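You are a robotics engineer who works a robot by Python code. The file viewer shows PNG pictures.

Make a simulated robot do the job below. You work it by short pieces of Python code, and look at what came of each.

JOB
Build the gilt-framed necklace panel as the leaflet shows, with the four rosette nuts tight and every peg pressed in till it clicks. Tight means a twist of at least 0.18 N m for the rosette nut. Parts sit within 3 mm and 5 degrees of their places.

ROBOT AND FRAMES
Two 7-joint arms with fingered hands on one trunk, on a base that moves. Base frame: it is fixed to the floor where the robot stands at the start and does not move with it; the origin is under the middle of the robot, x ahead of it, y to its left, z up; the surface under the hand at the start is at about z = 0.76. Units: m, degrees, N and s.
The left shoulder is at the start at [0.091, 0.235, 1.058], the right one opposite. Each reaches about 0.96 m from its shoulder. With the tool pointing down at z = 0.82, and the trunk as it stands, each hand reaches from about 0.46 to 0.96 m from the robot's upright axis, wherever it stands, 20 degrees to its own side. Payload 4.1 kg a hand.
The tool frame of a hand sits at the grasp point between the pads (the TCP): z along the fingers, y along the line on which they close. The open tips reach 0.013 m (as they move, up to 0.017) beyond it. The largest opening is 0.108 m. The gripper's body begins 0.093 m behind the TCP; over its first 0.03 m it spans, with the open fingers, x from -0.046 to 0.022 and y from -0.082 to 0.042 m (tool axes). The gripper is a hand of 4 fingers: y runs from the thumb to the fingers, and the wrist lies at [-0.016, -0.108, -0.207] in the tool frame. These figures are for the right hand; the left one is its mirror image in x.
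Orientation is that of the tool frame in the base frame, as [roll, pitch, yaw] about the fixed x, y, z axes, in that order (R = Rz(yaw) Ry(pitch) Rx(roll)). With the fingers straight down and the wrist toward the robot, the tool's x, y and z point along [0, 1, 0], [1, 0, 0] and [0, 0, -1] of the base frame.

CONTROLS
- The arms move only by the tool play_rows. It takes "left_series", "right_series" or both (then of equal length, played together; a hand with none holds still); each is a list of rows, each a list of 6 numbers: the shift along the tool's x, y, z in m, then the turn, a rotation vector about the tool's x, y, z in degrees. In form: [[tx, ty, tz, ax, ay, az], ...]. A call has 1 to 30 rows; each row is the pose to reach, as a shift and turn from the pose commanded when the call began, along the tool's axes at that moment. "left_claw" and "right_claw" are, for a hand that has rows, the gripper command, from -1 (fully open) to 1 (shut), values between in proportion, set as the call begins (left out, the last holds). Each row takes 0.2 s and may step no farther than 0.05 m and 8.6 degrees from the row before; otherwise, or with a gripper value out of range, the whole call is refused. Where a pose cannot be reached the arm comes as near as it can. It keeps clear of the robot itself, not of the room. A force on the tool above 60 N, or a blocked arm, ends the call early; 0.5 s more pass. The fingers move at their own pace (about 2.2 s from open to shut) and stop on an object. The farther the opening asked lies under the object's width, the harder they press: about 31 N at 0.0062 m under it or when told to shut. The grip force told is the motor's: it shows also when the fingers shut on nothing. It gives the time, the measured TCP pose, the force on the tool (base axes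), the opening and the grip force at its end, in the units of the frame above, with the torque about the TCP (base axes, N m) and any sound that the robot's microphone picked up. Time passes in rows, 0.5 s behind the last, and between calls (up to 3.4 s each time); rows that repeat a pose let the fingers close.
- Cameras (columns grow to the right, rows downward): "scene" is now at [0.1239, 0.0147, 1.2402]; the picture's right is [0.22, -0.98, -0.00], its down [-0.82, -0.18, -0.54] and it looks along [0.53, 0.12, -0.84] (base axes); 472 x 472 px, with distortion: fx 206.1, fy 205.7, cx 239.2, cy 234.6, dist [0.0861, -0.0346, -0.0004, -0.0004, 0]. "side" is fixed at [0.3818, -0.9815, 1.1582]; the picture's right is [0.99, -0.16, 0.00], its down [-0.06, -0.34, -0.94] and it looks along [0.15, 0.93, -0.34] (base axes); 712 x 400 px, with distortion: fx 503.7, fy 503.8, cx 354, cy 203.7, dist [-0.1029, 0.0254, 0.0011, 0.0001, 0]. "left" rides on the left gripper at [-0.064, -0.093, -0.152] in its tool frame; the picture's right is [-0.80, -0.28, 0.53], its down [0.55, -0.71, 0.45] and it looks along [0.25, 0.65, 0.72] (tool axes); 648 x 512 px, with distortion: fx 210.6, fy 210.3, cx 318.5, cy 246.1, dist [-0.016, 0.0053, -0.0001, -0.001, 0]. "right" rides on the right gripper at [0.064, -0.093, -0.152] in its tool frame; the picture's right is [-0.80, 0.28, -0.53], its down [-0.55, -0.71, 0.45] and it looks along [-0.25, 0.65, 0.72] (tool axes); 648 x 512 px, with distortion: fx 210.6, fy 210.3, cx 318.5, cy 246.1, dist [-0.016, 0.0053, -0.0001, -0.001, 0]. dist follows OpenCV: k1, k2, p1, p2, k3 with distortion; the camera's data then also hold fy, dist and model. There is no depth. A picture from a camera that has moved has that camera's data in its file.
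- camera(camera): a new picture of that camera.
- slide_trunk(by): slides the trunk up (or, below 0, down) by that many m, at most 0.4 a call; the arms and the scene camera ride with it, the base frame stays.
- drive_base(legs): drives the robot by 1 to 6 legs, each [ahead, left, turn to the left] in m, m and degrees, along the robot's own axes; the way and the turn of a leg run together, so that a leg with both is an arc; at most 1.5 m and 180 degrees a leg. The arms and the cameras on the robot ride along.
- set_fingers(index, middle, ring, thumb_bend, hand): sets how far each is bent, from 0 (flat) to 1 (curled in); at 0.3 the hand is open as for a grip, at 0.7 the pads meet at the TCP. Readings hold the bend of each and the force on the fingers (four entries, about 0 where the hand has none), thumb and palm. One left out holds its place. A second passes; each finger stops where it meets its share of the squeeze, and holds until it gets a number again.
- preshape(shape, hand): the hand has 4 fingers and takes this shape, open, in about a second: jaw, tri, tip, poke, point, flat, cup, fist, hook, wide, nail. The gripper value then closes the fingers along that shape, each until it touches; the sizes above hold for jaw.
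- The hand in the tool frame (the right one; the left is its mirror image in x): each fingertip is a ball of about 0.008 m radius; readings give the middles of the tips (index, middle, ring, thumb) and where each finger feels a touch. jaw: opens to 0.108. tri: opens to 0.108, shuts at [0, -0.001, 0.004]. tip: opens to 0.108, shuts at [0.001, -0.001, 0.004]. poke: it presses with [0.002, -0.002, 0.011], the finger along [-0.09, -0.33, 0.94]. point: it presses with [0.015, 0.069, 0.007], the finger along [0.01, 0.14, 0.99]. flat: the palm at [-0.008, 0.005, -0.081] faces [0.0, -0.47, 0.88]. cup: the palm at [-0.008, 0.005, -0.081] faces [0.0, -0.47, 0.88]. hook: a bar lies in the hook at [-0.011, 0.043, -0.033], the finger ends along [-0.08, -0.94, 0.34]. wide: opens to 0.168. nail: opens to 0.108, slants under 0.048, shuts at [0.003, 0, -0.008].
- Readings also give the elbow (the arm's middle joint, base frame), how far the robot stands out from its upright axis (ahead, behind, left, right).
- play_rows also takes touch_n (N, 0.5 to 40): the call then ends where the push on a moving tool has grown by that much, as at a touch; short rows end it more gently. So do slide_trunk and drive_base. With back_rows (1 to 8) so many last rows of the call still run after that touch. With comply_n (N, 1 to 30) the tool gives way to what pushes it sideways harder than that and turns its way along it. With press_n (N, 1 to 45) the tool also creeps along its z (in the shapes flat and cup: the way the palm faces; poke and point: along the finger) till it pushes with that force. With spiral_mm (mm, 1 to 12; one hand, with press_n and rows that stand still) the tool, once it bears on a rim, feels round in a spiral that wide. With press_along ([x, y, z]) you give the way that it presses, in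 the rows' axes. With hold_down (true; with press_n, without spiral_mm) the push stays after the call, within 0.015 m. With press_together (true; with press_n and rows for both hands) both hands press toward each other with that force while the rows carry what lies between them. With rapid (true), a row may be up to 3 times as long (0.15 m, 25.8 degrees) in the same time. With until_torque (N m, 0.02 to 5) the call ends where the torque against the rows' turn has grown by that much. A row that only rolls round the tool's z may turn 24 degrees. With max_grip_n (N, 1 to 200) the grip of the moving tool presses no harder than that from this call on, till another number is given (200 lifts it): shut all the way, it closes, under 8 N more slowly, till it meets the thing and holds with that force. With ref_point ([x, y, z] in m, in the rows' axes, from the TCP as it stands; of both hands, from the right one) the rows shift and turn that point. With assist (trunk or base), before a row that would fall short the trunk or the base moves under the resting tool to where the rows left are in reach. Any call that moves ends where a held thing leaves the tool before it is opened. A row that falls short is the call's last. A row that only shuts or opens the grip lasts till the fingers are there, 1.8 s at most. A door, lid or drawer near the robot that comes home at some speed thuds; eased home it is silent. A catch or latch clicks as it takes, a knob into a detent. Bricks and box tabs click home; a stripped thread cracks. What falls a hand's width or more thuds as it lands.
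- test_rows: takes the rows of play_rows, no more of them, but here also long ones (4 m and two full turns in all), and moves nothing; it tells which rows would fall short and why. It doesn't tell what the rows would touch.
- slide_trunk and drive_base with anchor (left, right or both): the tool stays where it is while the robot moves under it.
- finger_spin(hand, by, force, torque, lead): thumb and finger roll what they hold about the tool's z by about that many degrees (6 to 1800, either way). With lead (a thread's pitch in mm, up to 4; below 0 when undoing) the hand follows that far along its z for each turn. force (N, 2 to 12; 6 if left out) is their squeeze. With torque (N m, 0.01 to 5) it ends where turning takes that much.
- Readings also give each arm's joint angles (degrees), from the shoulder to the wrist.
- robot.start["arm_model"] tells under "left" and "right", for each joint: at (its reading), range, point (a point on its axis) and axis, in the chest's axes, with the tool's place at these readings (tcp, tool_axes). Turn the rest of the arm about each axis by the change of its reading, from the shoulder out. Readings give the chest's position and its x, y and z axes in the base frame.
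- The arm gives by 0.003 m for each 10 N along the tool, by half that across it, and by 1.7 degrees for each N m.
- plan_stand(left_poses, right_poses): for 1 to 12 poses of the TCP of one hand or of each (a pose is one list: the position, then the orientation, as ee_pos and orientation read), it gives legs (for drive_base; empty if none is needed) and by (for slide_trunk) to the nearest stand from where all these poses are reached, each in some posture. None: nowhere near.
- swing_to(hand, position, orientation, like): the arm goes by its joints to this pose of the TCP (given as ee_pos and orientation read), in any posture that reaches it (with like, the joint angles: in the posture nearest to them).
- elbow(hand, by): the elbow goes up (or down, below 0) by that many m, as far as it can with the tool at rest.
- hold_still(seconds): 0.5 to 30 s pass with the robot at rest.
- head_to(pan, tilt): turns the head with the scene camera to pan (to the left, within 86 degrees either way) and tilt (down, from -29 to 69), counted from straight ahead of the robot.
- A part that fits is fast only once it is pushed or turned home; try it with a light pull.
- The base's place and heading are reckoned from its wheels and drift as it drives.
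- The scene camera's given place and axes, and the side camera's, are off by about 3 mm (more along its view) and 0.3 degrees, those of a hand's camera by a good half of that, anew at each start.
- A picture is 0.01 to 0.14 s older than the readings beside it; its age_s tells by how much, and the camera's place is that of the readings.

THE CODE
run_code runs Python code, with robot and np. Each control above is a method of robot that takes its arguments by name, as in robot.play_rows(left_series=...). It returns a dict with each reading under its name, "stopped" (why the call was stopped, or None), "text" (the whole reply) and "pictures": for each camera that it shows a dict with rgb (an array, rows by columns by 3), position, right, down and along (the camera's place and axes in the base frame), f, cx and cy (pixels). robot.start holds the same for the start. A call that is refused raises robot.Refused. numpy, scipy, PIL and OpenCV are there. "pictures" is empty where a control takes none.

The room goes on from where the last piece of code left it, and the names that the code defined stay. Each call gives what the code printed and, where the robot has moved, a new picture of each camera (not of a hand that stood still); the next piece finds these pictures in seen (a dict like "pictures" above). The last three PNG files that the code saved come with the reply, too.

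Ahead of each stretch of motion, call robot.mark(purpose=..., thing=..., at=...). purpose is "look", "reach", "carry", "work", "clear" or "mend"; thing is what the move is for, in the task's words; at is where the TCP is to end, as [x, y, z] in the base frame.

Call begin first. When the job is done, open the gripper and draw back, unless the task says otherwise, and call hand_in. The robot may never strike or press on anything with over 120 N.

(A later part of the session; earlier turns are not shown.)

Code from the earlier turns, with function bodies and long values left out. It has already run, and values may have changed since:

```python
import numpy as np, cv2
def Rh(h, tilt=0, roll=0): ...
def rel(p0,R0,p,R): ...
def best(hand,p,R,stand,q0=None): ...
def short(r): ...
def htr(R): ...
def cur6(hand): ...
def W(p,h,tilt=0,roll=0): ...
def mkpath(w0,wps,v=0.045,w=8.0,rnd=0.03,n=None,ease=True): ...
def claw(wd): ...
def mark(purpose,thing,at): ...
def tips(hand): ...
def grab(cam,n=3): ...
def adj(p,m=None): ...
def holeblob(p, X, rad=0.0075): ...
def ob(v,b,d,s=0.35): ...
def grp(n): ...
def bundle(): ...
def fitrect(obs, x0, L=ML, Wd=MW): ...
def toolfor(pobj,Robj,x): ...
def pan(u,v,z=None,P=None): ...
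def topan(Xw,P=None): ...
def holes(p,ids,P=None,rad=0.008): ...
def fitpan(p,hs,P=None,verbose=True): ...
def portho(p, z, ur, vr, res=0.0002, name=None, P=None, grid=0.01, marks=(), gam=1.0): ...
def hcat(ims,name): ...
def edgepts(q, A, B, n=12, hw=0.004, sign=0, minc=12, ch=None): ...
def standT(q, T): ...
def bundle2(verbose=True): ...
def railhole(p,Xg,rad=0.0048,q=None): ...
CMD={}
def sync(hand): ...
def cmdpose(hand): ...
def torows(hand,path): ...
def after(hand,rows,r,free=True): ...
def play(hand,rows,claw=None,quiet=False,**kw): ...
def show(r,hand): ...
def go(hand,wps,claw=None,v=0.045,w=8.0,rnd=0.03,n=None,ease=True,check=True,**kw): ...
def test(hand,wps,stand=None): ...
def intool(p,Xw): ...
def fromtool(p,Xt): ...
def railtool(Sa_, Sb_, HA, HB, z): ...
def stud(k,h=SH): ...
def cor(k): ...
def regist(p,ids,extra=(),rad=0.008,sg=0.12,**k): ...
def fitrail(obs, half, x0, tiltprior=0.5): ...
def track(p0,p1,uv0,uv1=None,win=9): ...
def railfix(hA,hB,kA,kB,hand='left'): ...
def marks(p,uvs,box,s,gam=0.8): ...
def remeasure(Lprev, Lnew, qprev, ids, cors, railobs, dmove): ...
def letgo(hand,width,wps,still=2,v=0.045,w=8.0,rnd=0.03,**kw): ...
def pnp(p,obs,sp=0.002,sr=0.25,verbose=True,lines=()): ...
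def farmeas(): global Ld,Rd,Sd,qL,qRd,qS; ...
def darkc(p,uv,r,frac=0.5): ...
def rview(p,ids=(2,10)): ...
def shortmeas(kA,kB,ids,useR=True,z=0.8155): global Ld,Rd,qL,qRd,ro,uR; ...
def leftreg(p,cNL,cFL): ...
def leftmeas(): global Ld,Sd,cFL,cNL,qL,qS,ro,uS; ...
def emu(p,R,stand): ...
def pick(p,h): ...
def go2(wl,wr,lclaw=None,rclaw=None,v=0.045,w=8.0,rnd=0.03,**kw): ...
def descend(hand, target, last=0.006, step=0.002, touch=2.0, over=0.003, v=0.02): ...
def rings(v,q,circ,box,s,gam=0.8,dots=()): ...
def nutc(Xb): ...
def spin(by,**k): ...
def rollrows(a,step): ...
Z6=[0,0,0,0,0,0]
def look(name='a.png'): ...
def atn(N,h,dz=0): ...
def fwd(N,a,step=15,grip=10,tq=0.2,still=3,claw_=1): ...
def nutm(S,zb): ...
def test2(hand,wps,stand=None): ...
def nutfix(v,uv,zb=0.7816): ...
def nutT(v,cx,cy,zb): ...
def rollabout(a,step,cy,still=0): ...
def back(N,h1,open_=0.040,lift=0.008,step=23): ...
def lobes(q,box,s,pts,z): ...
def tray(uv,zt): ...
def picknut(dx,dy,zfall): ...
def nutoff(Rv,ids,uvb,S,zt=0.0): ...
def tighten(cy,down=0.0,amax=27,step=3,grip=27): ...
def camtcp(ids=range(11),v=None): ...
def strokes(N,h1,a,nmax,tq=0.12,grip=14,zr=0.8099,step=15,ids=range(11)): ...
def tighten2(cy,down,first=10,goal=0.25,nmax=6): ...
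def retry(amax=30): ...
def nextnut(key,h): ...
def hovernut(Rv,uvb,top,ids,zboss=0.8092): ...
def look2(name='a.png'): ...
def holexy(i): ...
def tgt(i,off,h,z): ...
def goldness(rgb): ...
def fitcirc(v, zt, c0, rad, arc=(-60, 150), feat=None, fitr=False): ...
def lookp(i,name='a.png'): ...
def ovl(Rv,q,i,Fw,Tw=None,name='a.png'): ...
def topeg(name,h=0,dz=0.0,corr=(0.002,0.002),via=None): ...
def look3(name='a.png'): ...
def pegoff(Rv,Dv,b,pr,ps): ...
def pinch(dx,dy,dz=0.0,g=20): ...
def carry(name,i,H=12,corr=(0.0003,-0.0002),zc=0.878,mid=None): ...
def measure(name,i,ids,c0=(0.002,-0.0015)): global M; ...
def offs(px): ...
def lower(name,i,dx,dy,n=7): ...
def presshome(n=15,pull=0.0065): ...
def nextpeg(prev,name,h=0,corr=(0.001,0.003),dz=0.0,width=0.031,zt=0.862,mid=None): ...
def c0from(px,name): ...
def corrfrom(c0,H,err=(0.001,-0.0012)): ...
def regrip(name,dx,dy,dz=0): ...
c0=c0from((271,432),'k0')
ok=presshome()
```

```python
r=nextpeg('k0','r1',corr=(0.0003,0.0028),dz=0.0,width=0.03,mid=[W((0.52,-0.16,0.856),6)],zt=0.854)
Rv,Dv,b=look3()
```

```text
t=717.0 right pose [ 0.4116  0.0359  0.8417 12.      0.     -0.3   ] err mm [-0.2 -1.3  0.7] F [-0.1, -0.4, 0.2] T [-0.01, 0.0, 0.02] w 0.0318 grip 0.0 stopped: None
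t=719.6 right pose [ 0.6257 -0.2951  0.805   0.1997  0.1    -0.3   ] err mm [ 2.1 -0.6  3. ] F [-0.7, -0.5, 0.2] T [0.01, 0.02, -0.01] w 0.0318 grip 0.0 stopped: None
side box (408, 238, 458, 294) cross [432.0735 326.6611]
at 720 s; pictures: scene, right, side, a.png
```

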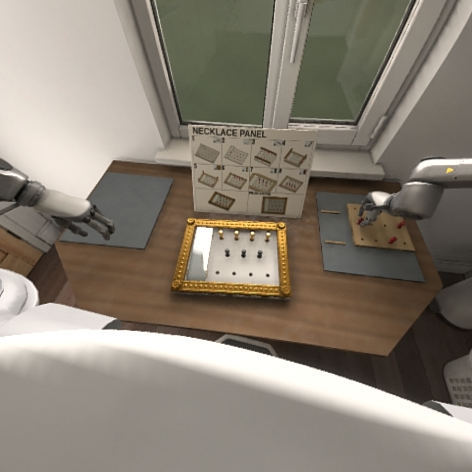

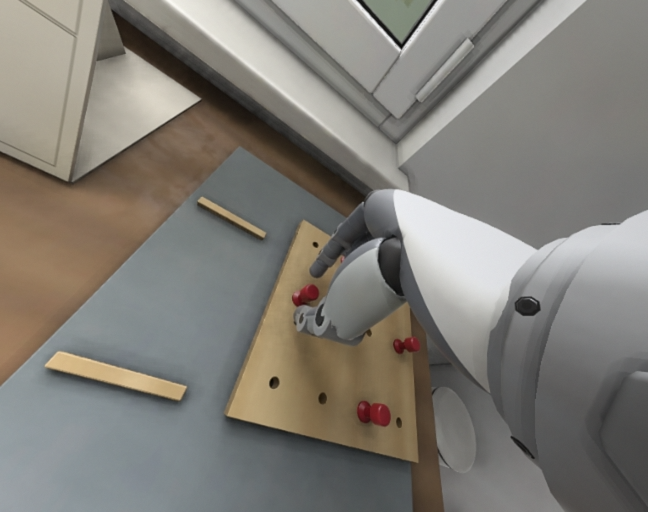

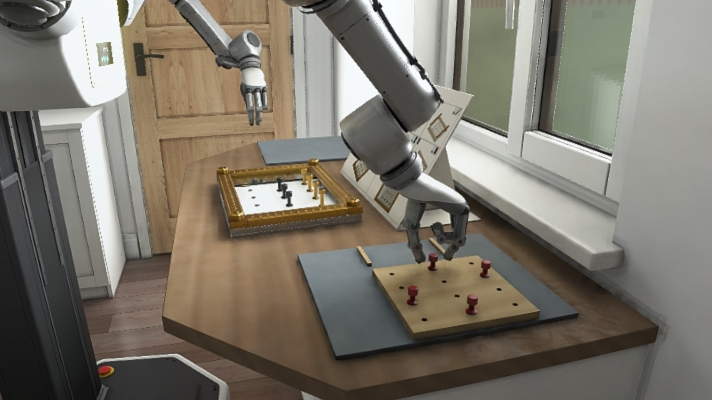

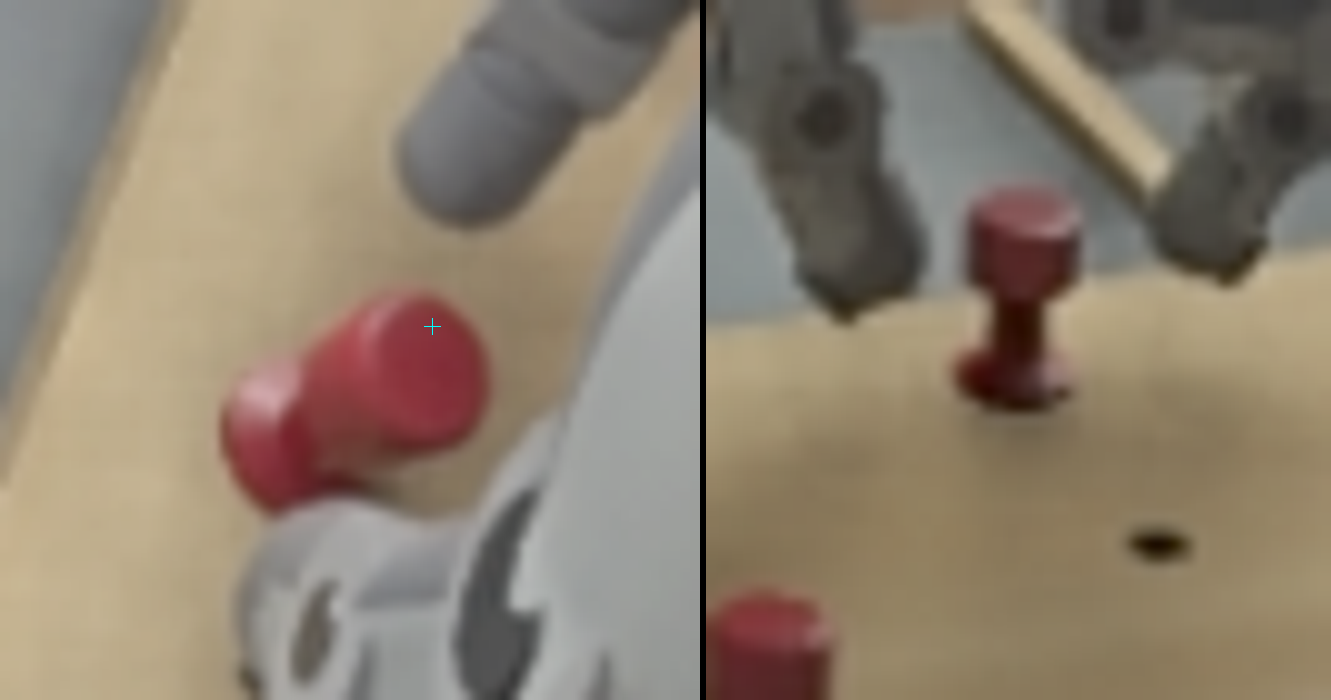

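```python
t=pegoff(Rv,Dv,b,(423,367),(1024,212))
TG=np.array([0.0016,0.0,-0.0036])
d=Rh(0)@(t-TG); print(d*1e3)
assert np.abs(d).max()<0.006
r=pinch(*(d*np.array([0.75,0.75,1.0])))
Rv,Dv,b=look3()
```

```text
tri [ 0.624  -0.2945  0.8064] [array([ 0.32, -0.5 ]), array([-0.27,  0.16])] tool [ 0.1753 -1.7203 -1.0417]
   [ 2.1239 -4.9178 -5.5   ]
   [ 1.7155 -4.3327 -4.5   ]
   [ 1.3071 -3.7476 -3.5   ]
[-1.7203 -1.4247 -2.5583]
t=720.1 right pose [ 0.623  -0.2956  0.8039  0.1     0.     -0.3   ] err mm [ 0.7 -0.   4.5] F [-0.8, 0.6, -1.2] T [0.02, 0.0, 0.0] w 0.0318 grip 0.1 stopped: None
t=721.4 right pose [ 0.6232 -0.2954  0.8038  0.2     0.     -0.3   ] err mm [0.9 0.2 4.4] F [1.4, 0.2, -0.2] T [0.0, -0.04, 0.01] w 0.01 grip 19.7 stopped: None
    {'right_mean force': [0.37, -0.22, -0.08], 'right_touch': [[0.0014, 0.0063, 0.0042], None, None, [0.0002, -0.009, 0.0031]]}
[[0.0011, 0.01, 0.0039], [-0.0097, -0.0026, -0.054], [-0.0266, -0.0066, -0.0626], [-0.0004, -0.016, 0.0028]]
side box (406, 239, 456, 295) cross [432.0735 326.6611]
at 721 s; pictures: scene, right, side, a.png
```

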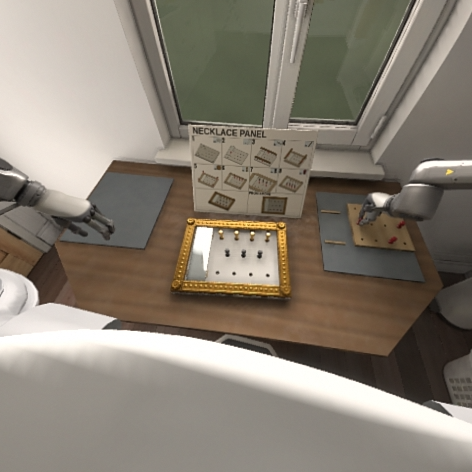

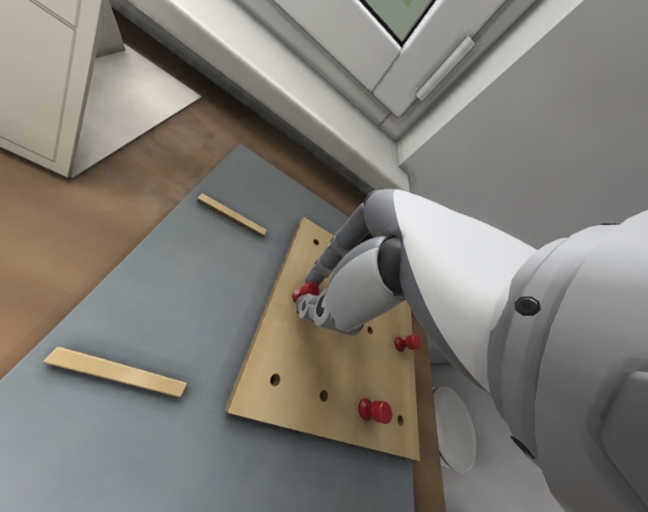

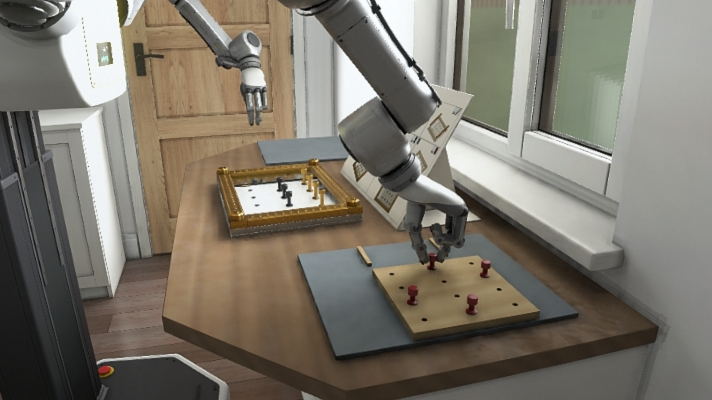

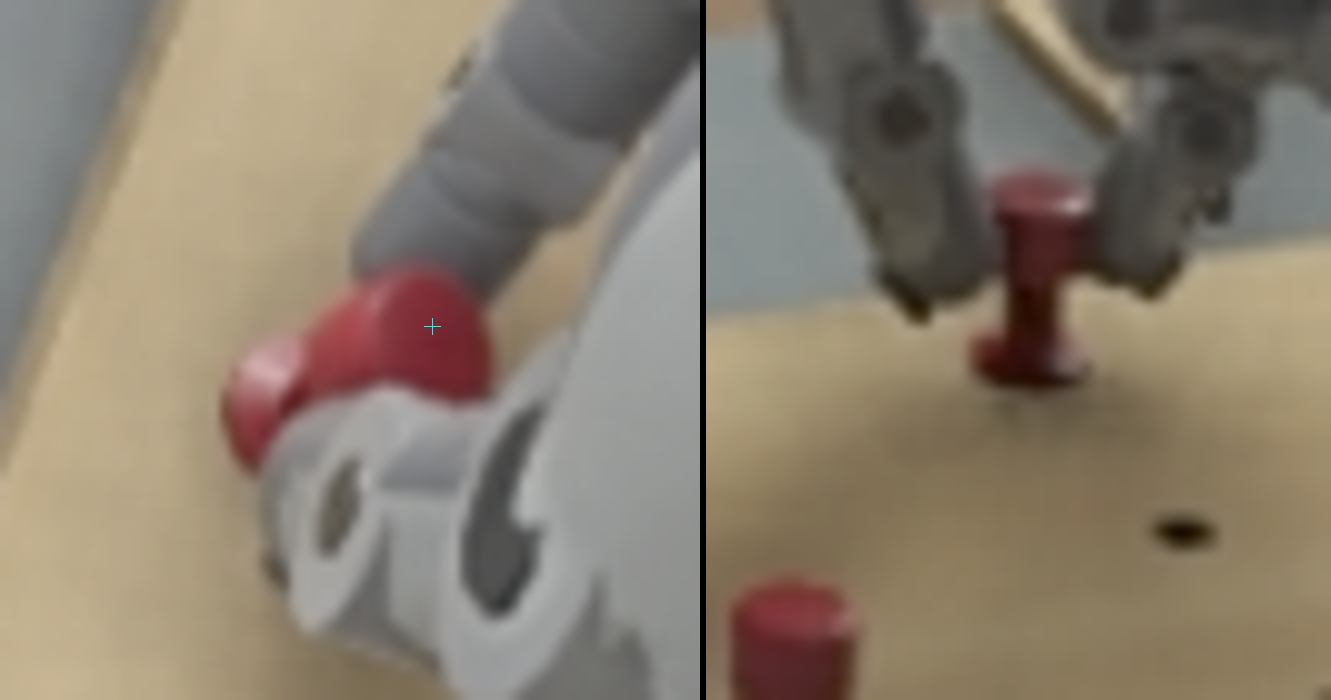

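```python
c0=c0from((295,414),'r1')
r=carry('r1',10,corr=corrfrom(c0,12,err=(0.0008,0.0)),zc=0.864,mid=[W((0.50,-0.17,0.866),5)])
measure('r1',10,[7,8,9],c0=c0)
```

```text
c0 [ 1.6158 -0.4269 22.    ]
t=724.7 right pose [ 0.3505  0.0003  0.8153 12.1003 -0.1    -0.4   ] err mm [ 0.4  0.2 -0.2] F [0.2, -1.0, -0.5] T [-0.04, -0.05, 0.0] w 0.0083 grip 19.9 stopped: None
    {'right_touch': [[0.002, 0.0059, 0.0037], None, None, [0.0006, -0.009, 0.0032]]}
14 rows
tcp [0.3519 0.0002 0.8144] reading [0.3505 0.0003 0.8153] flange-hole mm [ 1.1442 -0.0725 12.8271]
red centre [392.  342.4] cyan centre [381.3004 355.757 ] hole [284.5177 411.7736]
at 725 s; pictures: scene, right, side, a.png
```

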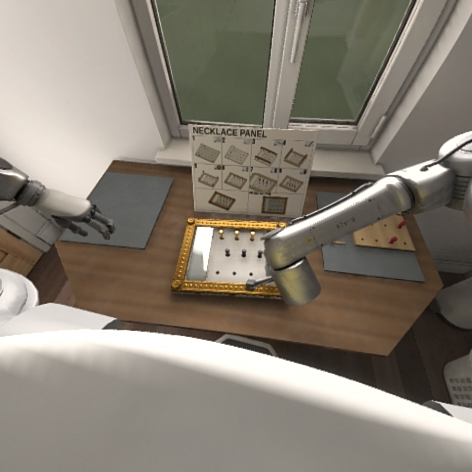

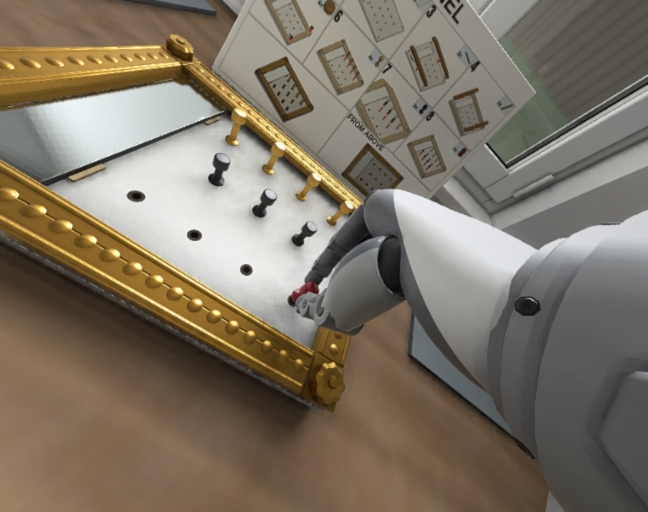

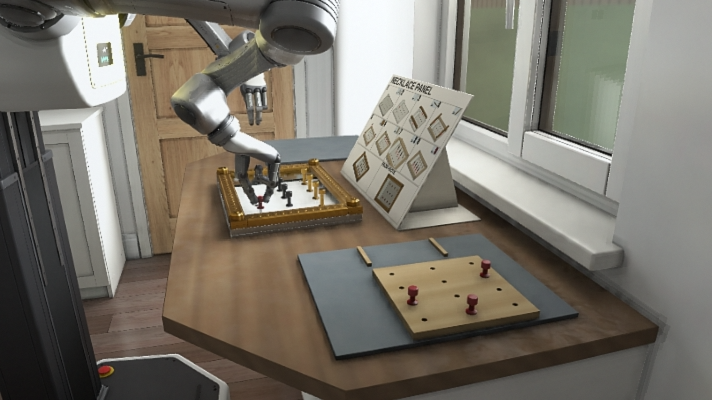

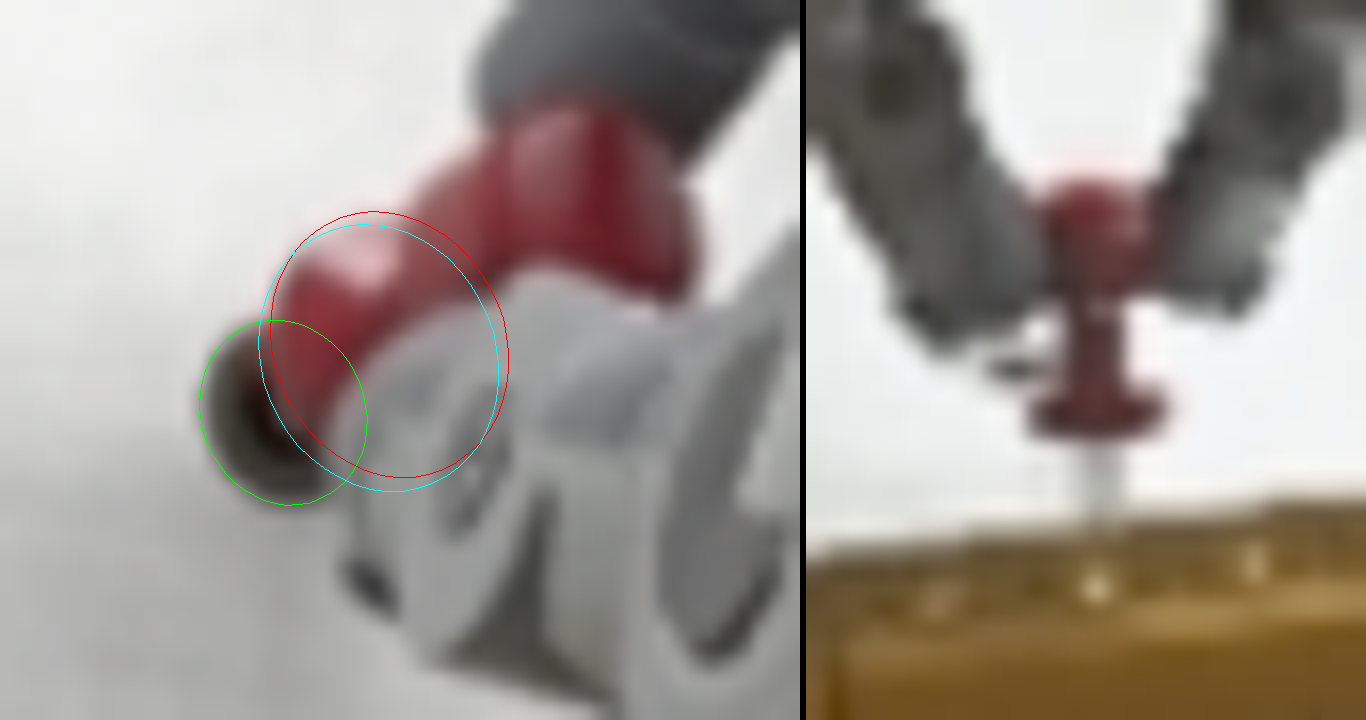

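```python
o=offs((392,350))
r=lower('r1',10,-o[0],-o[1],n=8)
measure('r1',10,[7,8,9],c0=c0)
```

```text
flange-hole mm [ 0.7662 -0.3366 12.8271]
t=726.4 right pose [ 0.3512  0.0003  0.8094 12.2005 -0.2    -0.3   ] err mm [0. 0. 0.] F [1.1, 1.7, 0.2] T [0.02, -0.04, 0.0] w 0.0083 grip 20.1 stopped: stopped in row 6 (right hand): the force on the tool changed by as much as was asked; the commanded pose now lies on the row's line, as far along as the tool got
    {'right_touch': [[0.0021, 0.0058, 0.0042], None, None, [-0.0001, -0.0091, 0.0026]]}
tcp [ 0.3513 -0.0001  0.809 ] reading [0.3512 0.0003 0.8094] flange-hole mm [ 0.5536 -0.3727  7.3417]
red centre [392.  342.4] cyan centre [382.7039 345.0966] hole [326.2835 378.3112]
at 726 s; pictures: scene, right, side, a.png
```

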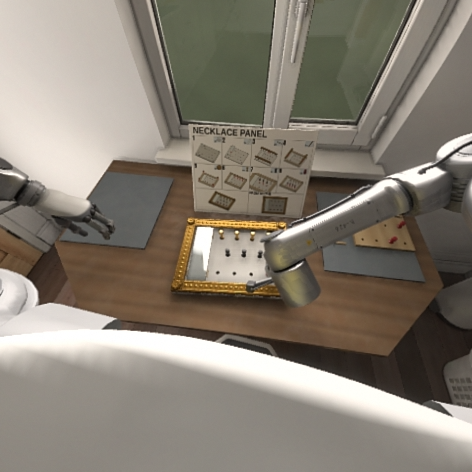

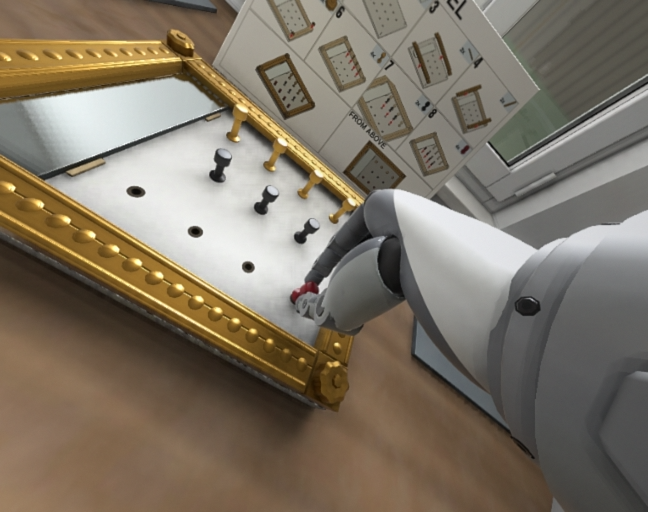

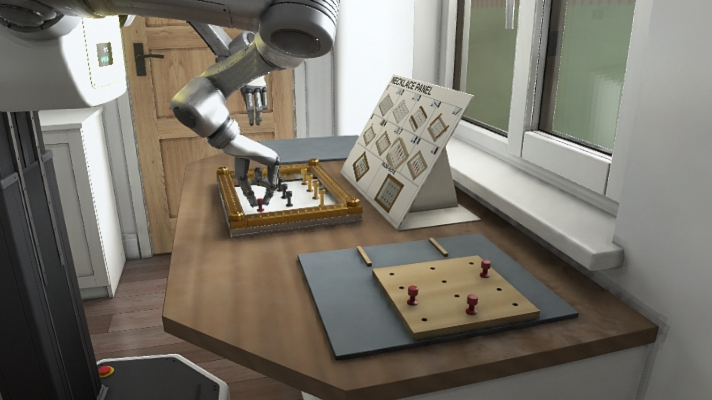

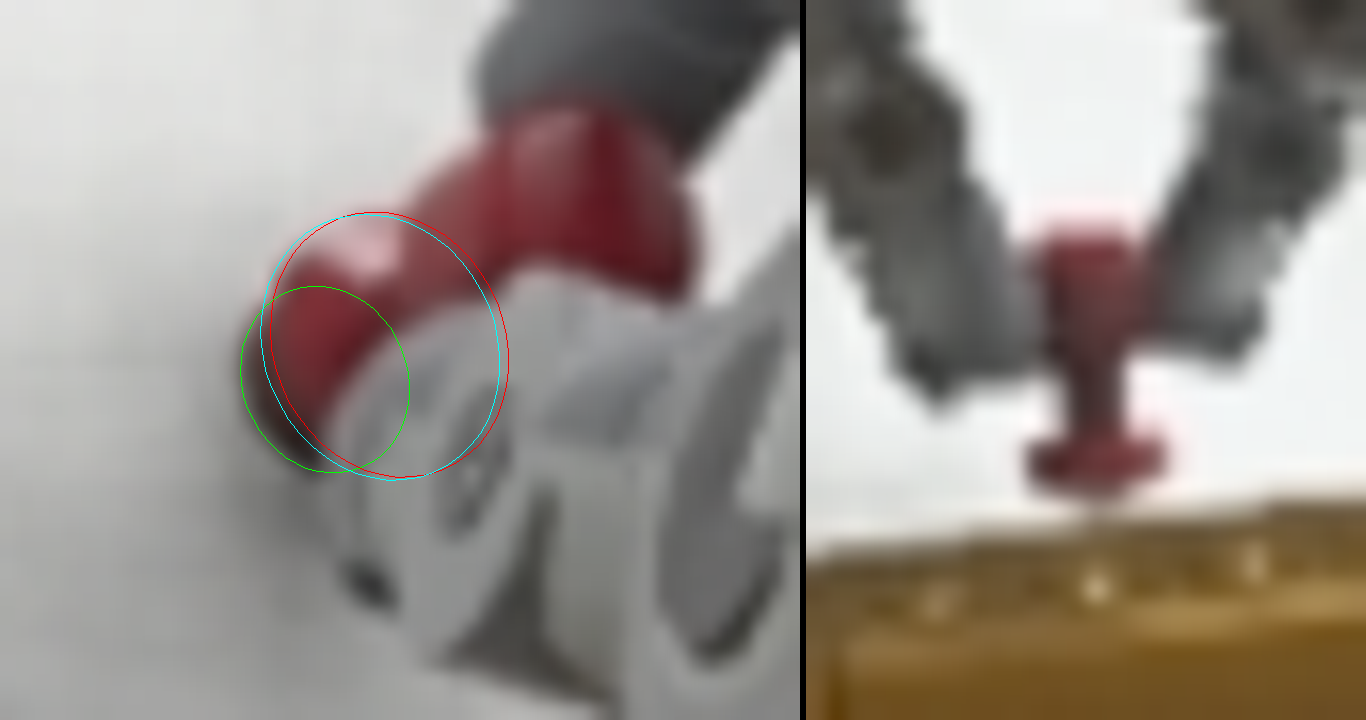

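```python
ok=presshome(); print(ok)
if ok:
    r=nextpeg('r1','r3',corr=(-0.0005,0.0028),dz=-0.001,width=0.028,mid=[W((0.46,-0.17,0.85),6)],zt=0.848)
    Rv,Dv,b=look3()
```

```text
t=727.9 right pose [ 0.3512  0.0002  0.8022 12.2008 -0.3    -0.3   ] err mm [0. 0. 0.] F [1.7, 0.6, 10.1] T [0.01, -0.04, 0.01] w 0.0081 grip 19.9 stopped: None
    {'right_mean force': [1.7, 0.39, 8.24], 'right_touch': [[0.002, 0.006, 0.0039], None, None, [-0.0001, -0.0083, 0.0029]]}
heard: None z 0.8022
False
at 728 s; pictures: scene, right, side
```

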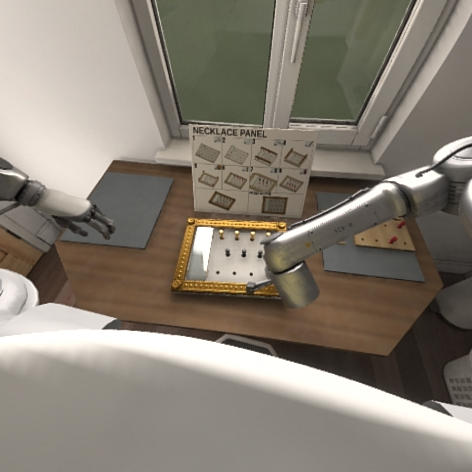

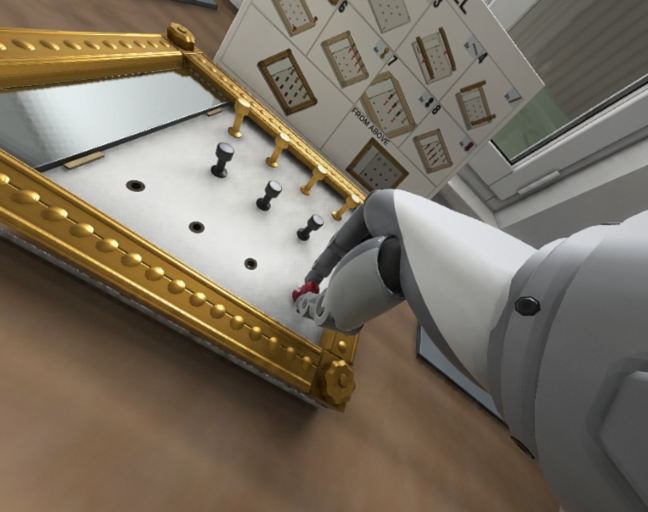

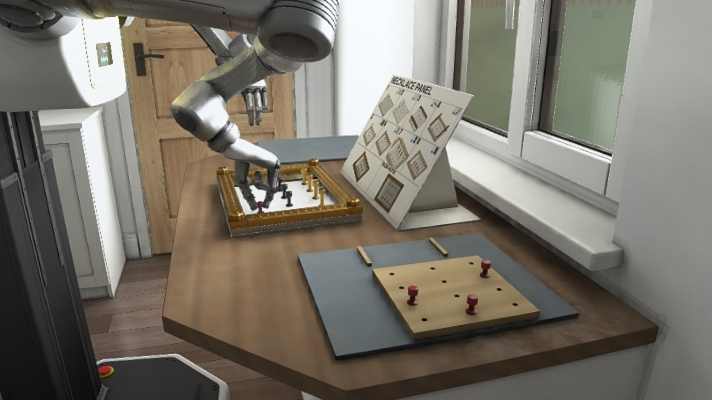

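```python
r=play('right',[Z6]*5,press_n=15)
print(r.get('heard'))
measure('r1',10,[7,8,9],c0=c0)
```

```text
t=729.0 right pose [ 0.351  -0.001   0.8008 12.2009 -0.5    -0.2   ] err mm [0. 0. 0.] F [2.2, 0.3, 14.4] T [0.03, -0.02, 0.01] w 0.0082 grip 20.2 stopped: None
    {'right_mean force': [2.26, 0.41, 11.63], 'right_touch': [[0.002, 0.0055, 0.0032], None, None, [0.0002, -0.0076, 0.0032]], 'heard': 'snap'}
snap
tcp [ 0.3509 -0.0001  0.7999] reading [ 0.351  -0.001   0.8008] flange-hole mm [ 0.1828 -0.2862 -1.6627]
red centre [392.  342.4] cyan centre [386.9368 341.4833] hole [400.1357 333.6412]
at 729 s; pictures: scene, side, a.png
```

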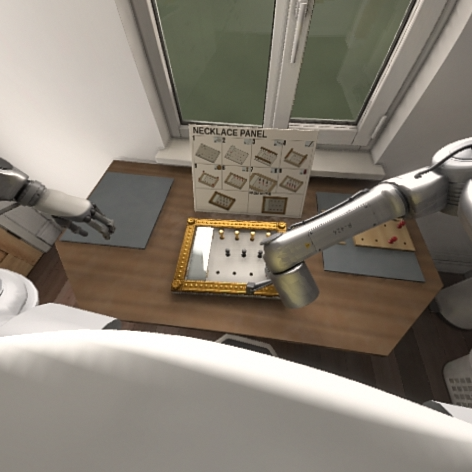

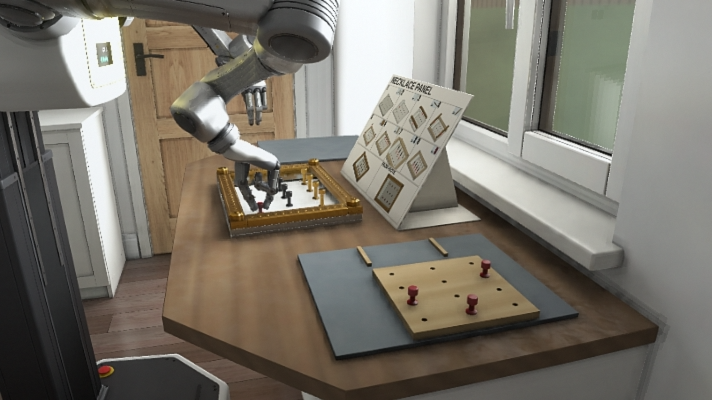

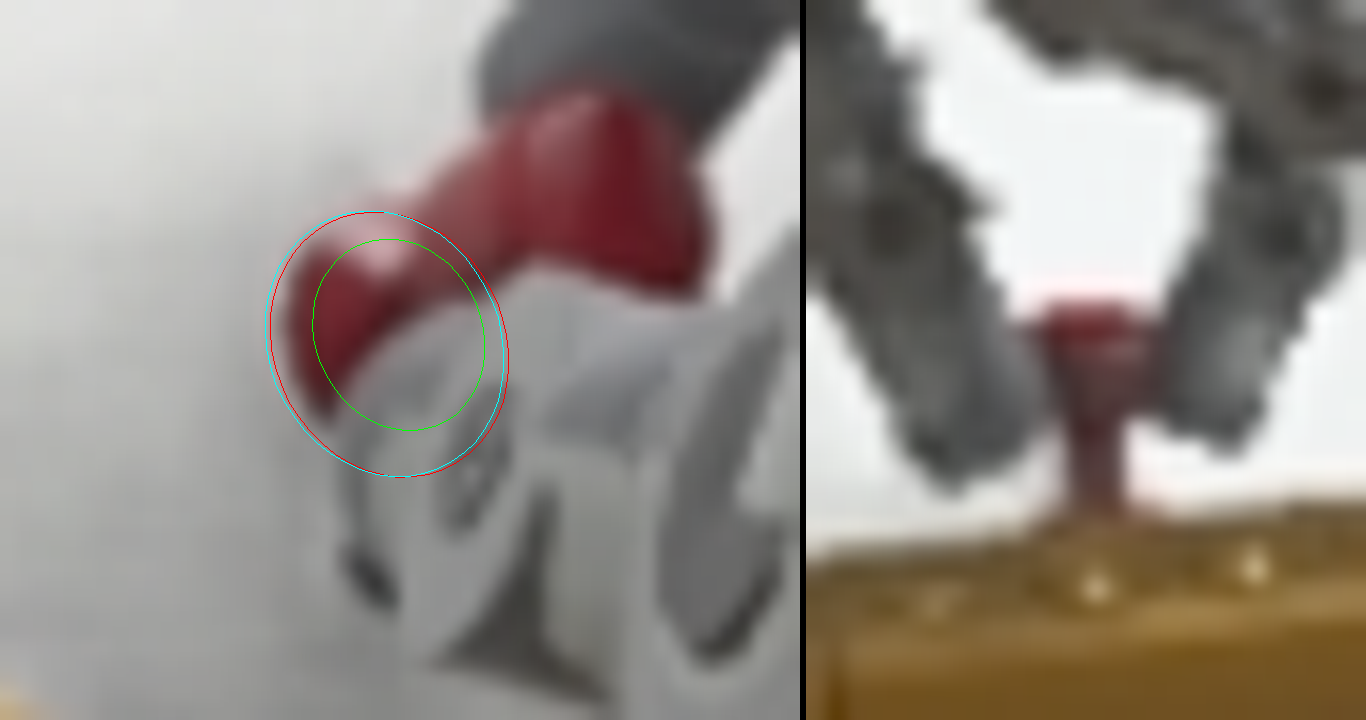

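```python
def pullcheck(F0):
    z0=cur6('right')[2]; d=(F0+4)/2150
    r=play('right',[[0,0,-d*0.6,0,0,0],[0,0,-d,0,0,0],[0,0,-d,0,0,0],[0,0,-d,0,0,0]])
    Fp=r['right_mean force'][2]; print('pull',Fp,'dz',cur6('right')[2]-z0)
    CMD['right'][:3]=cur6('right')[:3]+[-0.0005,0.001,0.0016]
    return Fp<-1.8
ok=pullcheck(14.4); print(ok)
if ok:
    r=nextpeg('r1','r3',corr=(-0.0005,0.0028),dz=-0.001,width=0.028,mid=[W((0.46,-0.17,0.85),6)],zt=0.848)
    Rv,Dv,b=look3()
```

```text
t=729.9 right pose [ 0.3507 -0.0003  0.8019 12.1007 -0.2    -0.4   ] err mm [-0.2  0.7 -7.5] F [2.8, 1.8, -5.4] T [0.02, -0.05, -0.02] w 0.0084 grip 20.0 stopped: None
    {'right_mean force': [2.77, 2.18, -4.7], 'right_touch': [[0.0013, 0.0067, 0.0031], None, None, [-0.0002, -0.0068, 0.0032]]}
pull -4.7 dz 0.0010999999999999899
True
t=733.2 right pose [ 0.3515  0.001   0.8369 12.1987  0.3    -0.5   ] err mm [0.8 1.1 1.1] F [-0.2, -0.1, -0.2] T [-0.02, -0.03, -0.03] w 0.0283 grip 0.0 stopped: None
t=735.9 right pose [ 0.5597 -0.3925  0.8027 -0.2002  0.2    -0.1   ] err mm [-2.1 -1.5  1.7] F [0.5, 0.2, -0.3] T [-0.02, 0.01, -0.01] w 0.0281 grip 0.1 stopped: None
side box (384, 275, 434, 331) cross [432.0735 326.6611]
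at 736 s; pictures: scene, right, side, a.png
```

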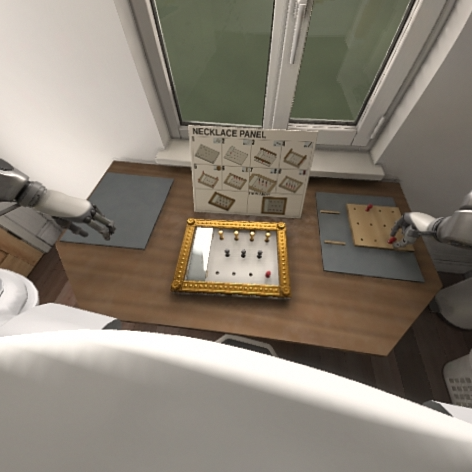

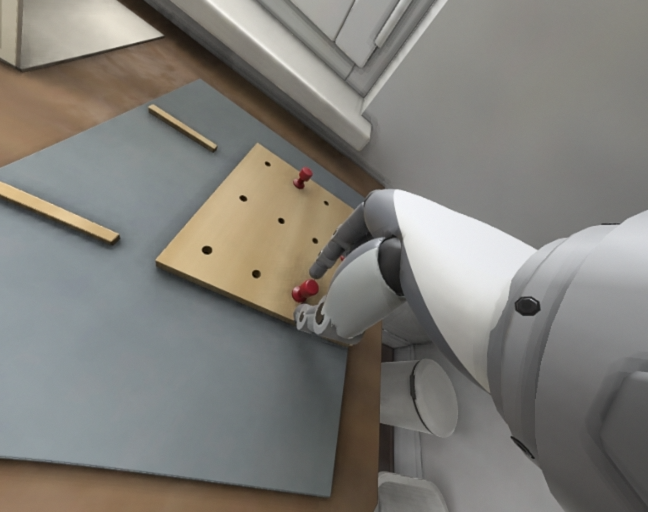

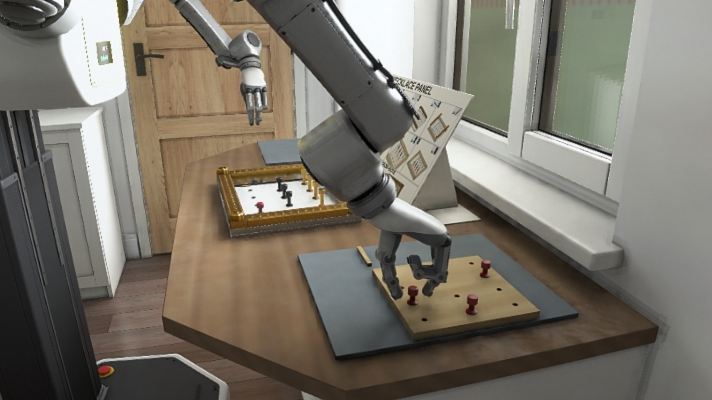

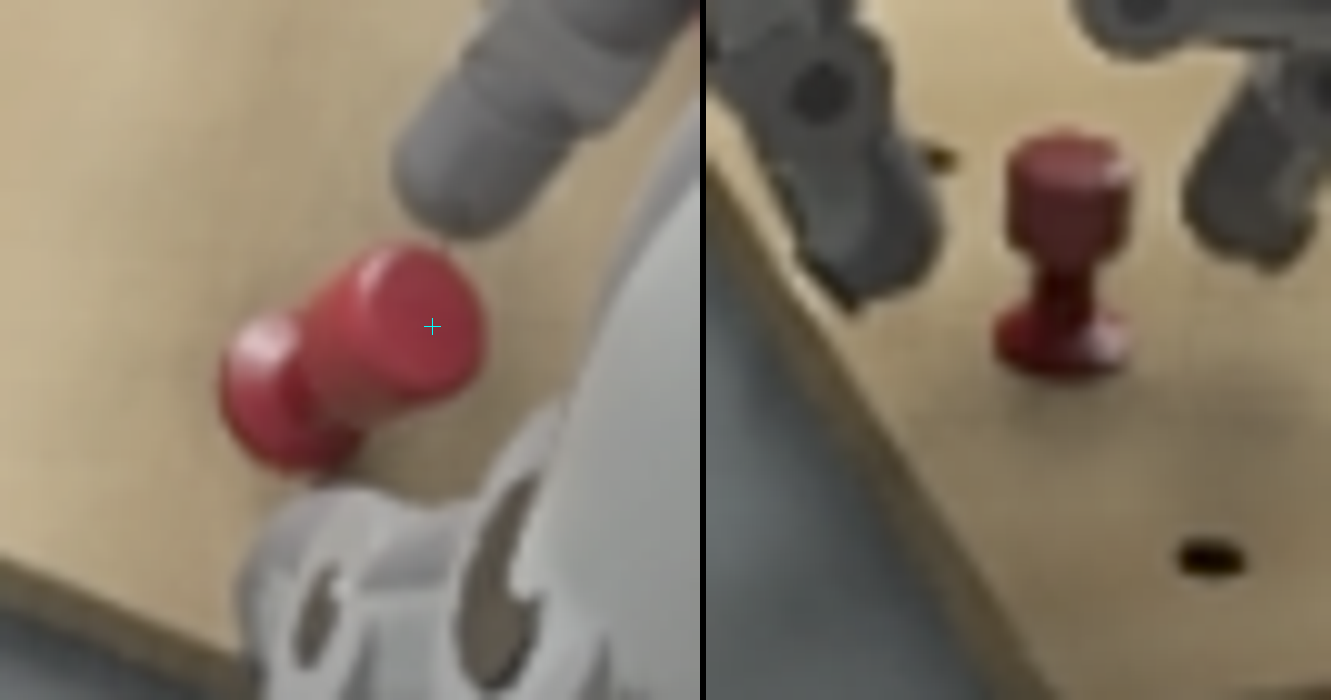

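```python
t=pegoff(Rv,Dv,b,(418,320),(1070,162))
d=Rh(0)@(t-TG); print(d*1e3)
assert np.abs(d).max()<0.006
r=pinch(*(d*np.array([0.6,0.85,1.0])))
Rv,Dv,b=look3()
```

```text
tri [ 0.5627 -0.3907  0.8059] [array([ 0.82, -1.49]), array([-0.88,  0.56])] tool [ 2.5903  2.284  -2.4604]
   [ 4.0304 -1.2837 -5.5   ]
   [ 3.6348 -0.674  -4.5   ]
   [ 3.2393 -0.0644 -3.5   ]
[ 2.284   0.9903 -1.1396]
t=736.4 right pose [ 0.5601 -0.3936  0.8022 -0.2001  0.1    -0.1   ] err mm [-3.  -3.4  2.4] F [0.1, 0.2, -0.1] T [-0.01, -0.01, 0.03] w 0.0281 grip 0.1 stopped: None
t=737.9 right pose [ 0.5603 -0.3932  0.8018 -0.2002  0.1    -0.2   ] err mm [-2.8 -3.   2. ] F [1.0, 0.2, -0.2] T [0.02, -0.02, 0.02] w 0.0091 grip 19.5 stopped: None
    {'right_mean force': [0.2, -0.31, 0.18], 'right_touch': [[0.002, 0.0063, 0.0043], None, None, [0.0017, -0.009, 0.0032]]}
[[0.0007, 0.0099, 0.0036], [-0.0091, -0.0043, -0.056], [-0.0263, -0.0074, -0.0652], [0.0003, -0.0136, 0.003]]
side box (384, 275, 434, 331) cross [432.0735 326.6611]
at 738 s; pictures: scene, right, side, a.png
```

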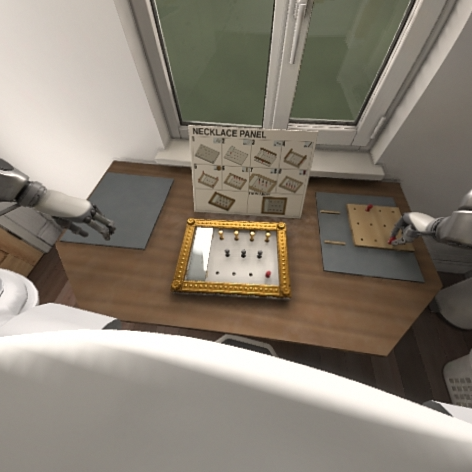

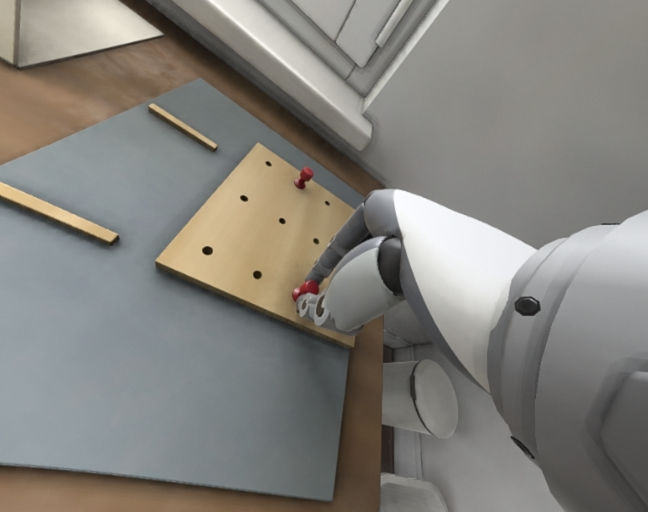

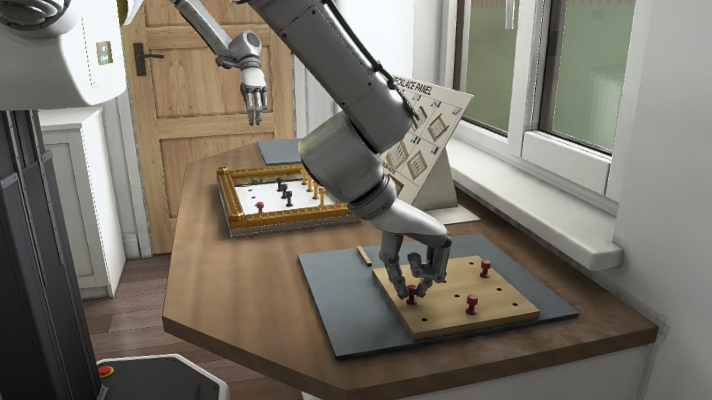

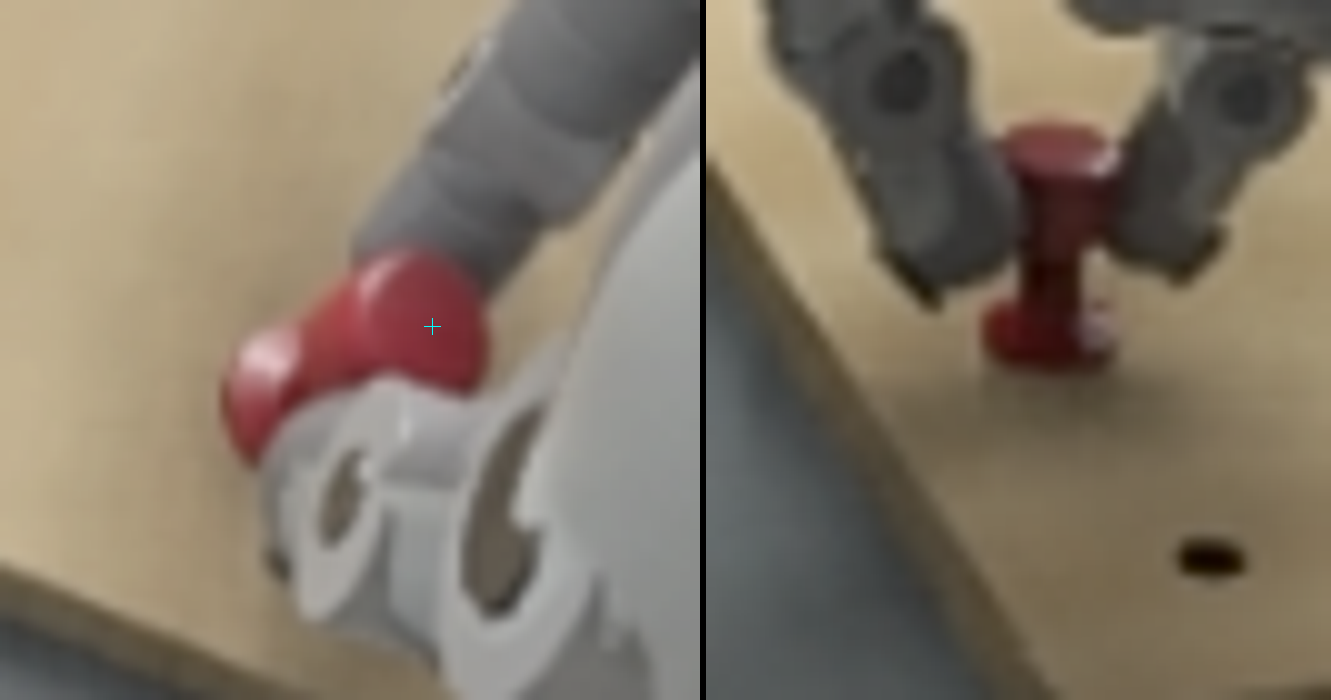

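```python
c0=c0from((294,406),'r3')
r=carry('r3',9,corr=corrfrom(c0,12,err=(0.0008,0.0)),zc=0.864,mid=[W((0.47,-0.17,0.866),5)])
measure('r3',9,[7,8],c0=c0)
```

```text
c0 [ 2.0109  0.238  22.    ]
t=741.5 right pose [ 0.3403  0.0512  0.8153 11.9     0.3     0.    ] err mm [-0.8 -1.7 -0.2] F [-0.9, 0.5, -0.2] T [0.03, -0.01, 0.02] w 0.0076 grip 20.1 stopped: None
    {'right_touch': [[0.0023, 0.0055, 0.0038], None, None, [0.0029, -0.0091, 0.0027]]}
16 rows
tcp [0.3413 0.0508 0.8144] reading [0.3403 0.0512 0.8153] flange-hole mm [-0.7415 -2.1759 12.779 ]
red centre [390.4 329.6] cyan centre [370.0457 296.5286] hole [276.4259 354.0135]
at 742 s; pictures: scene, right, side, a.png
```

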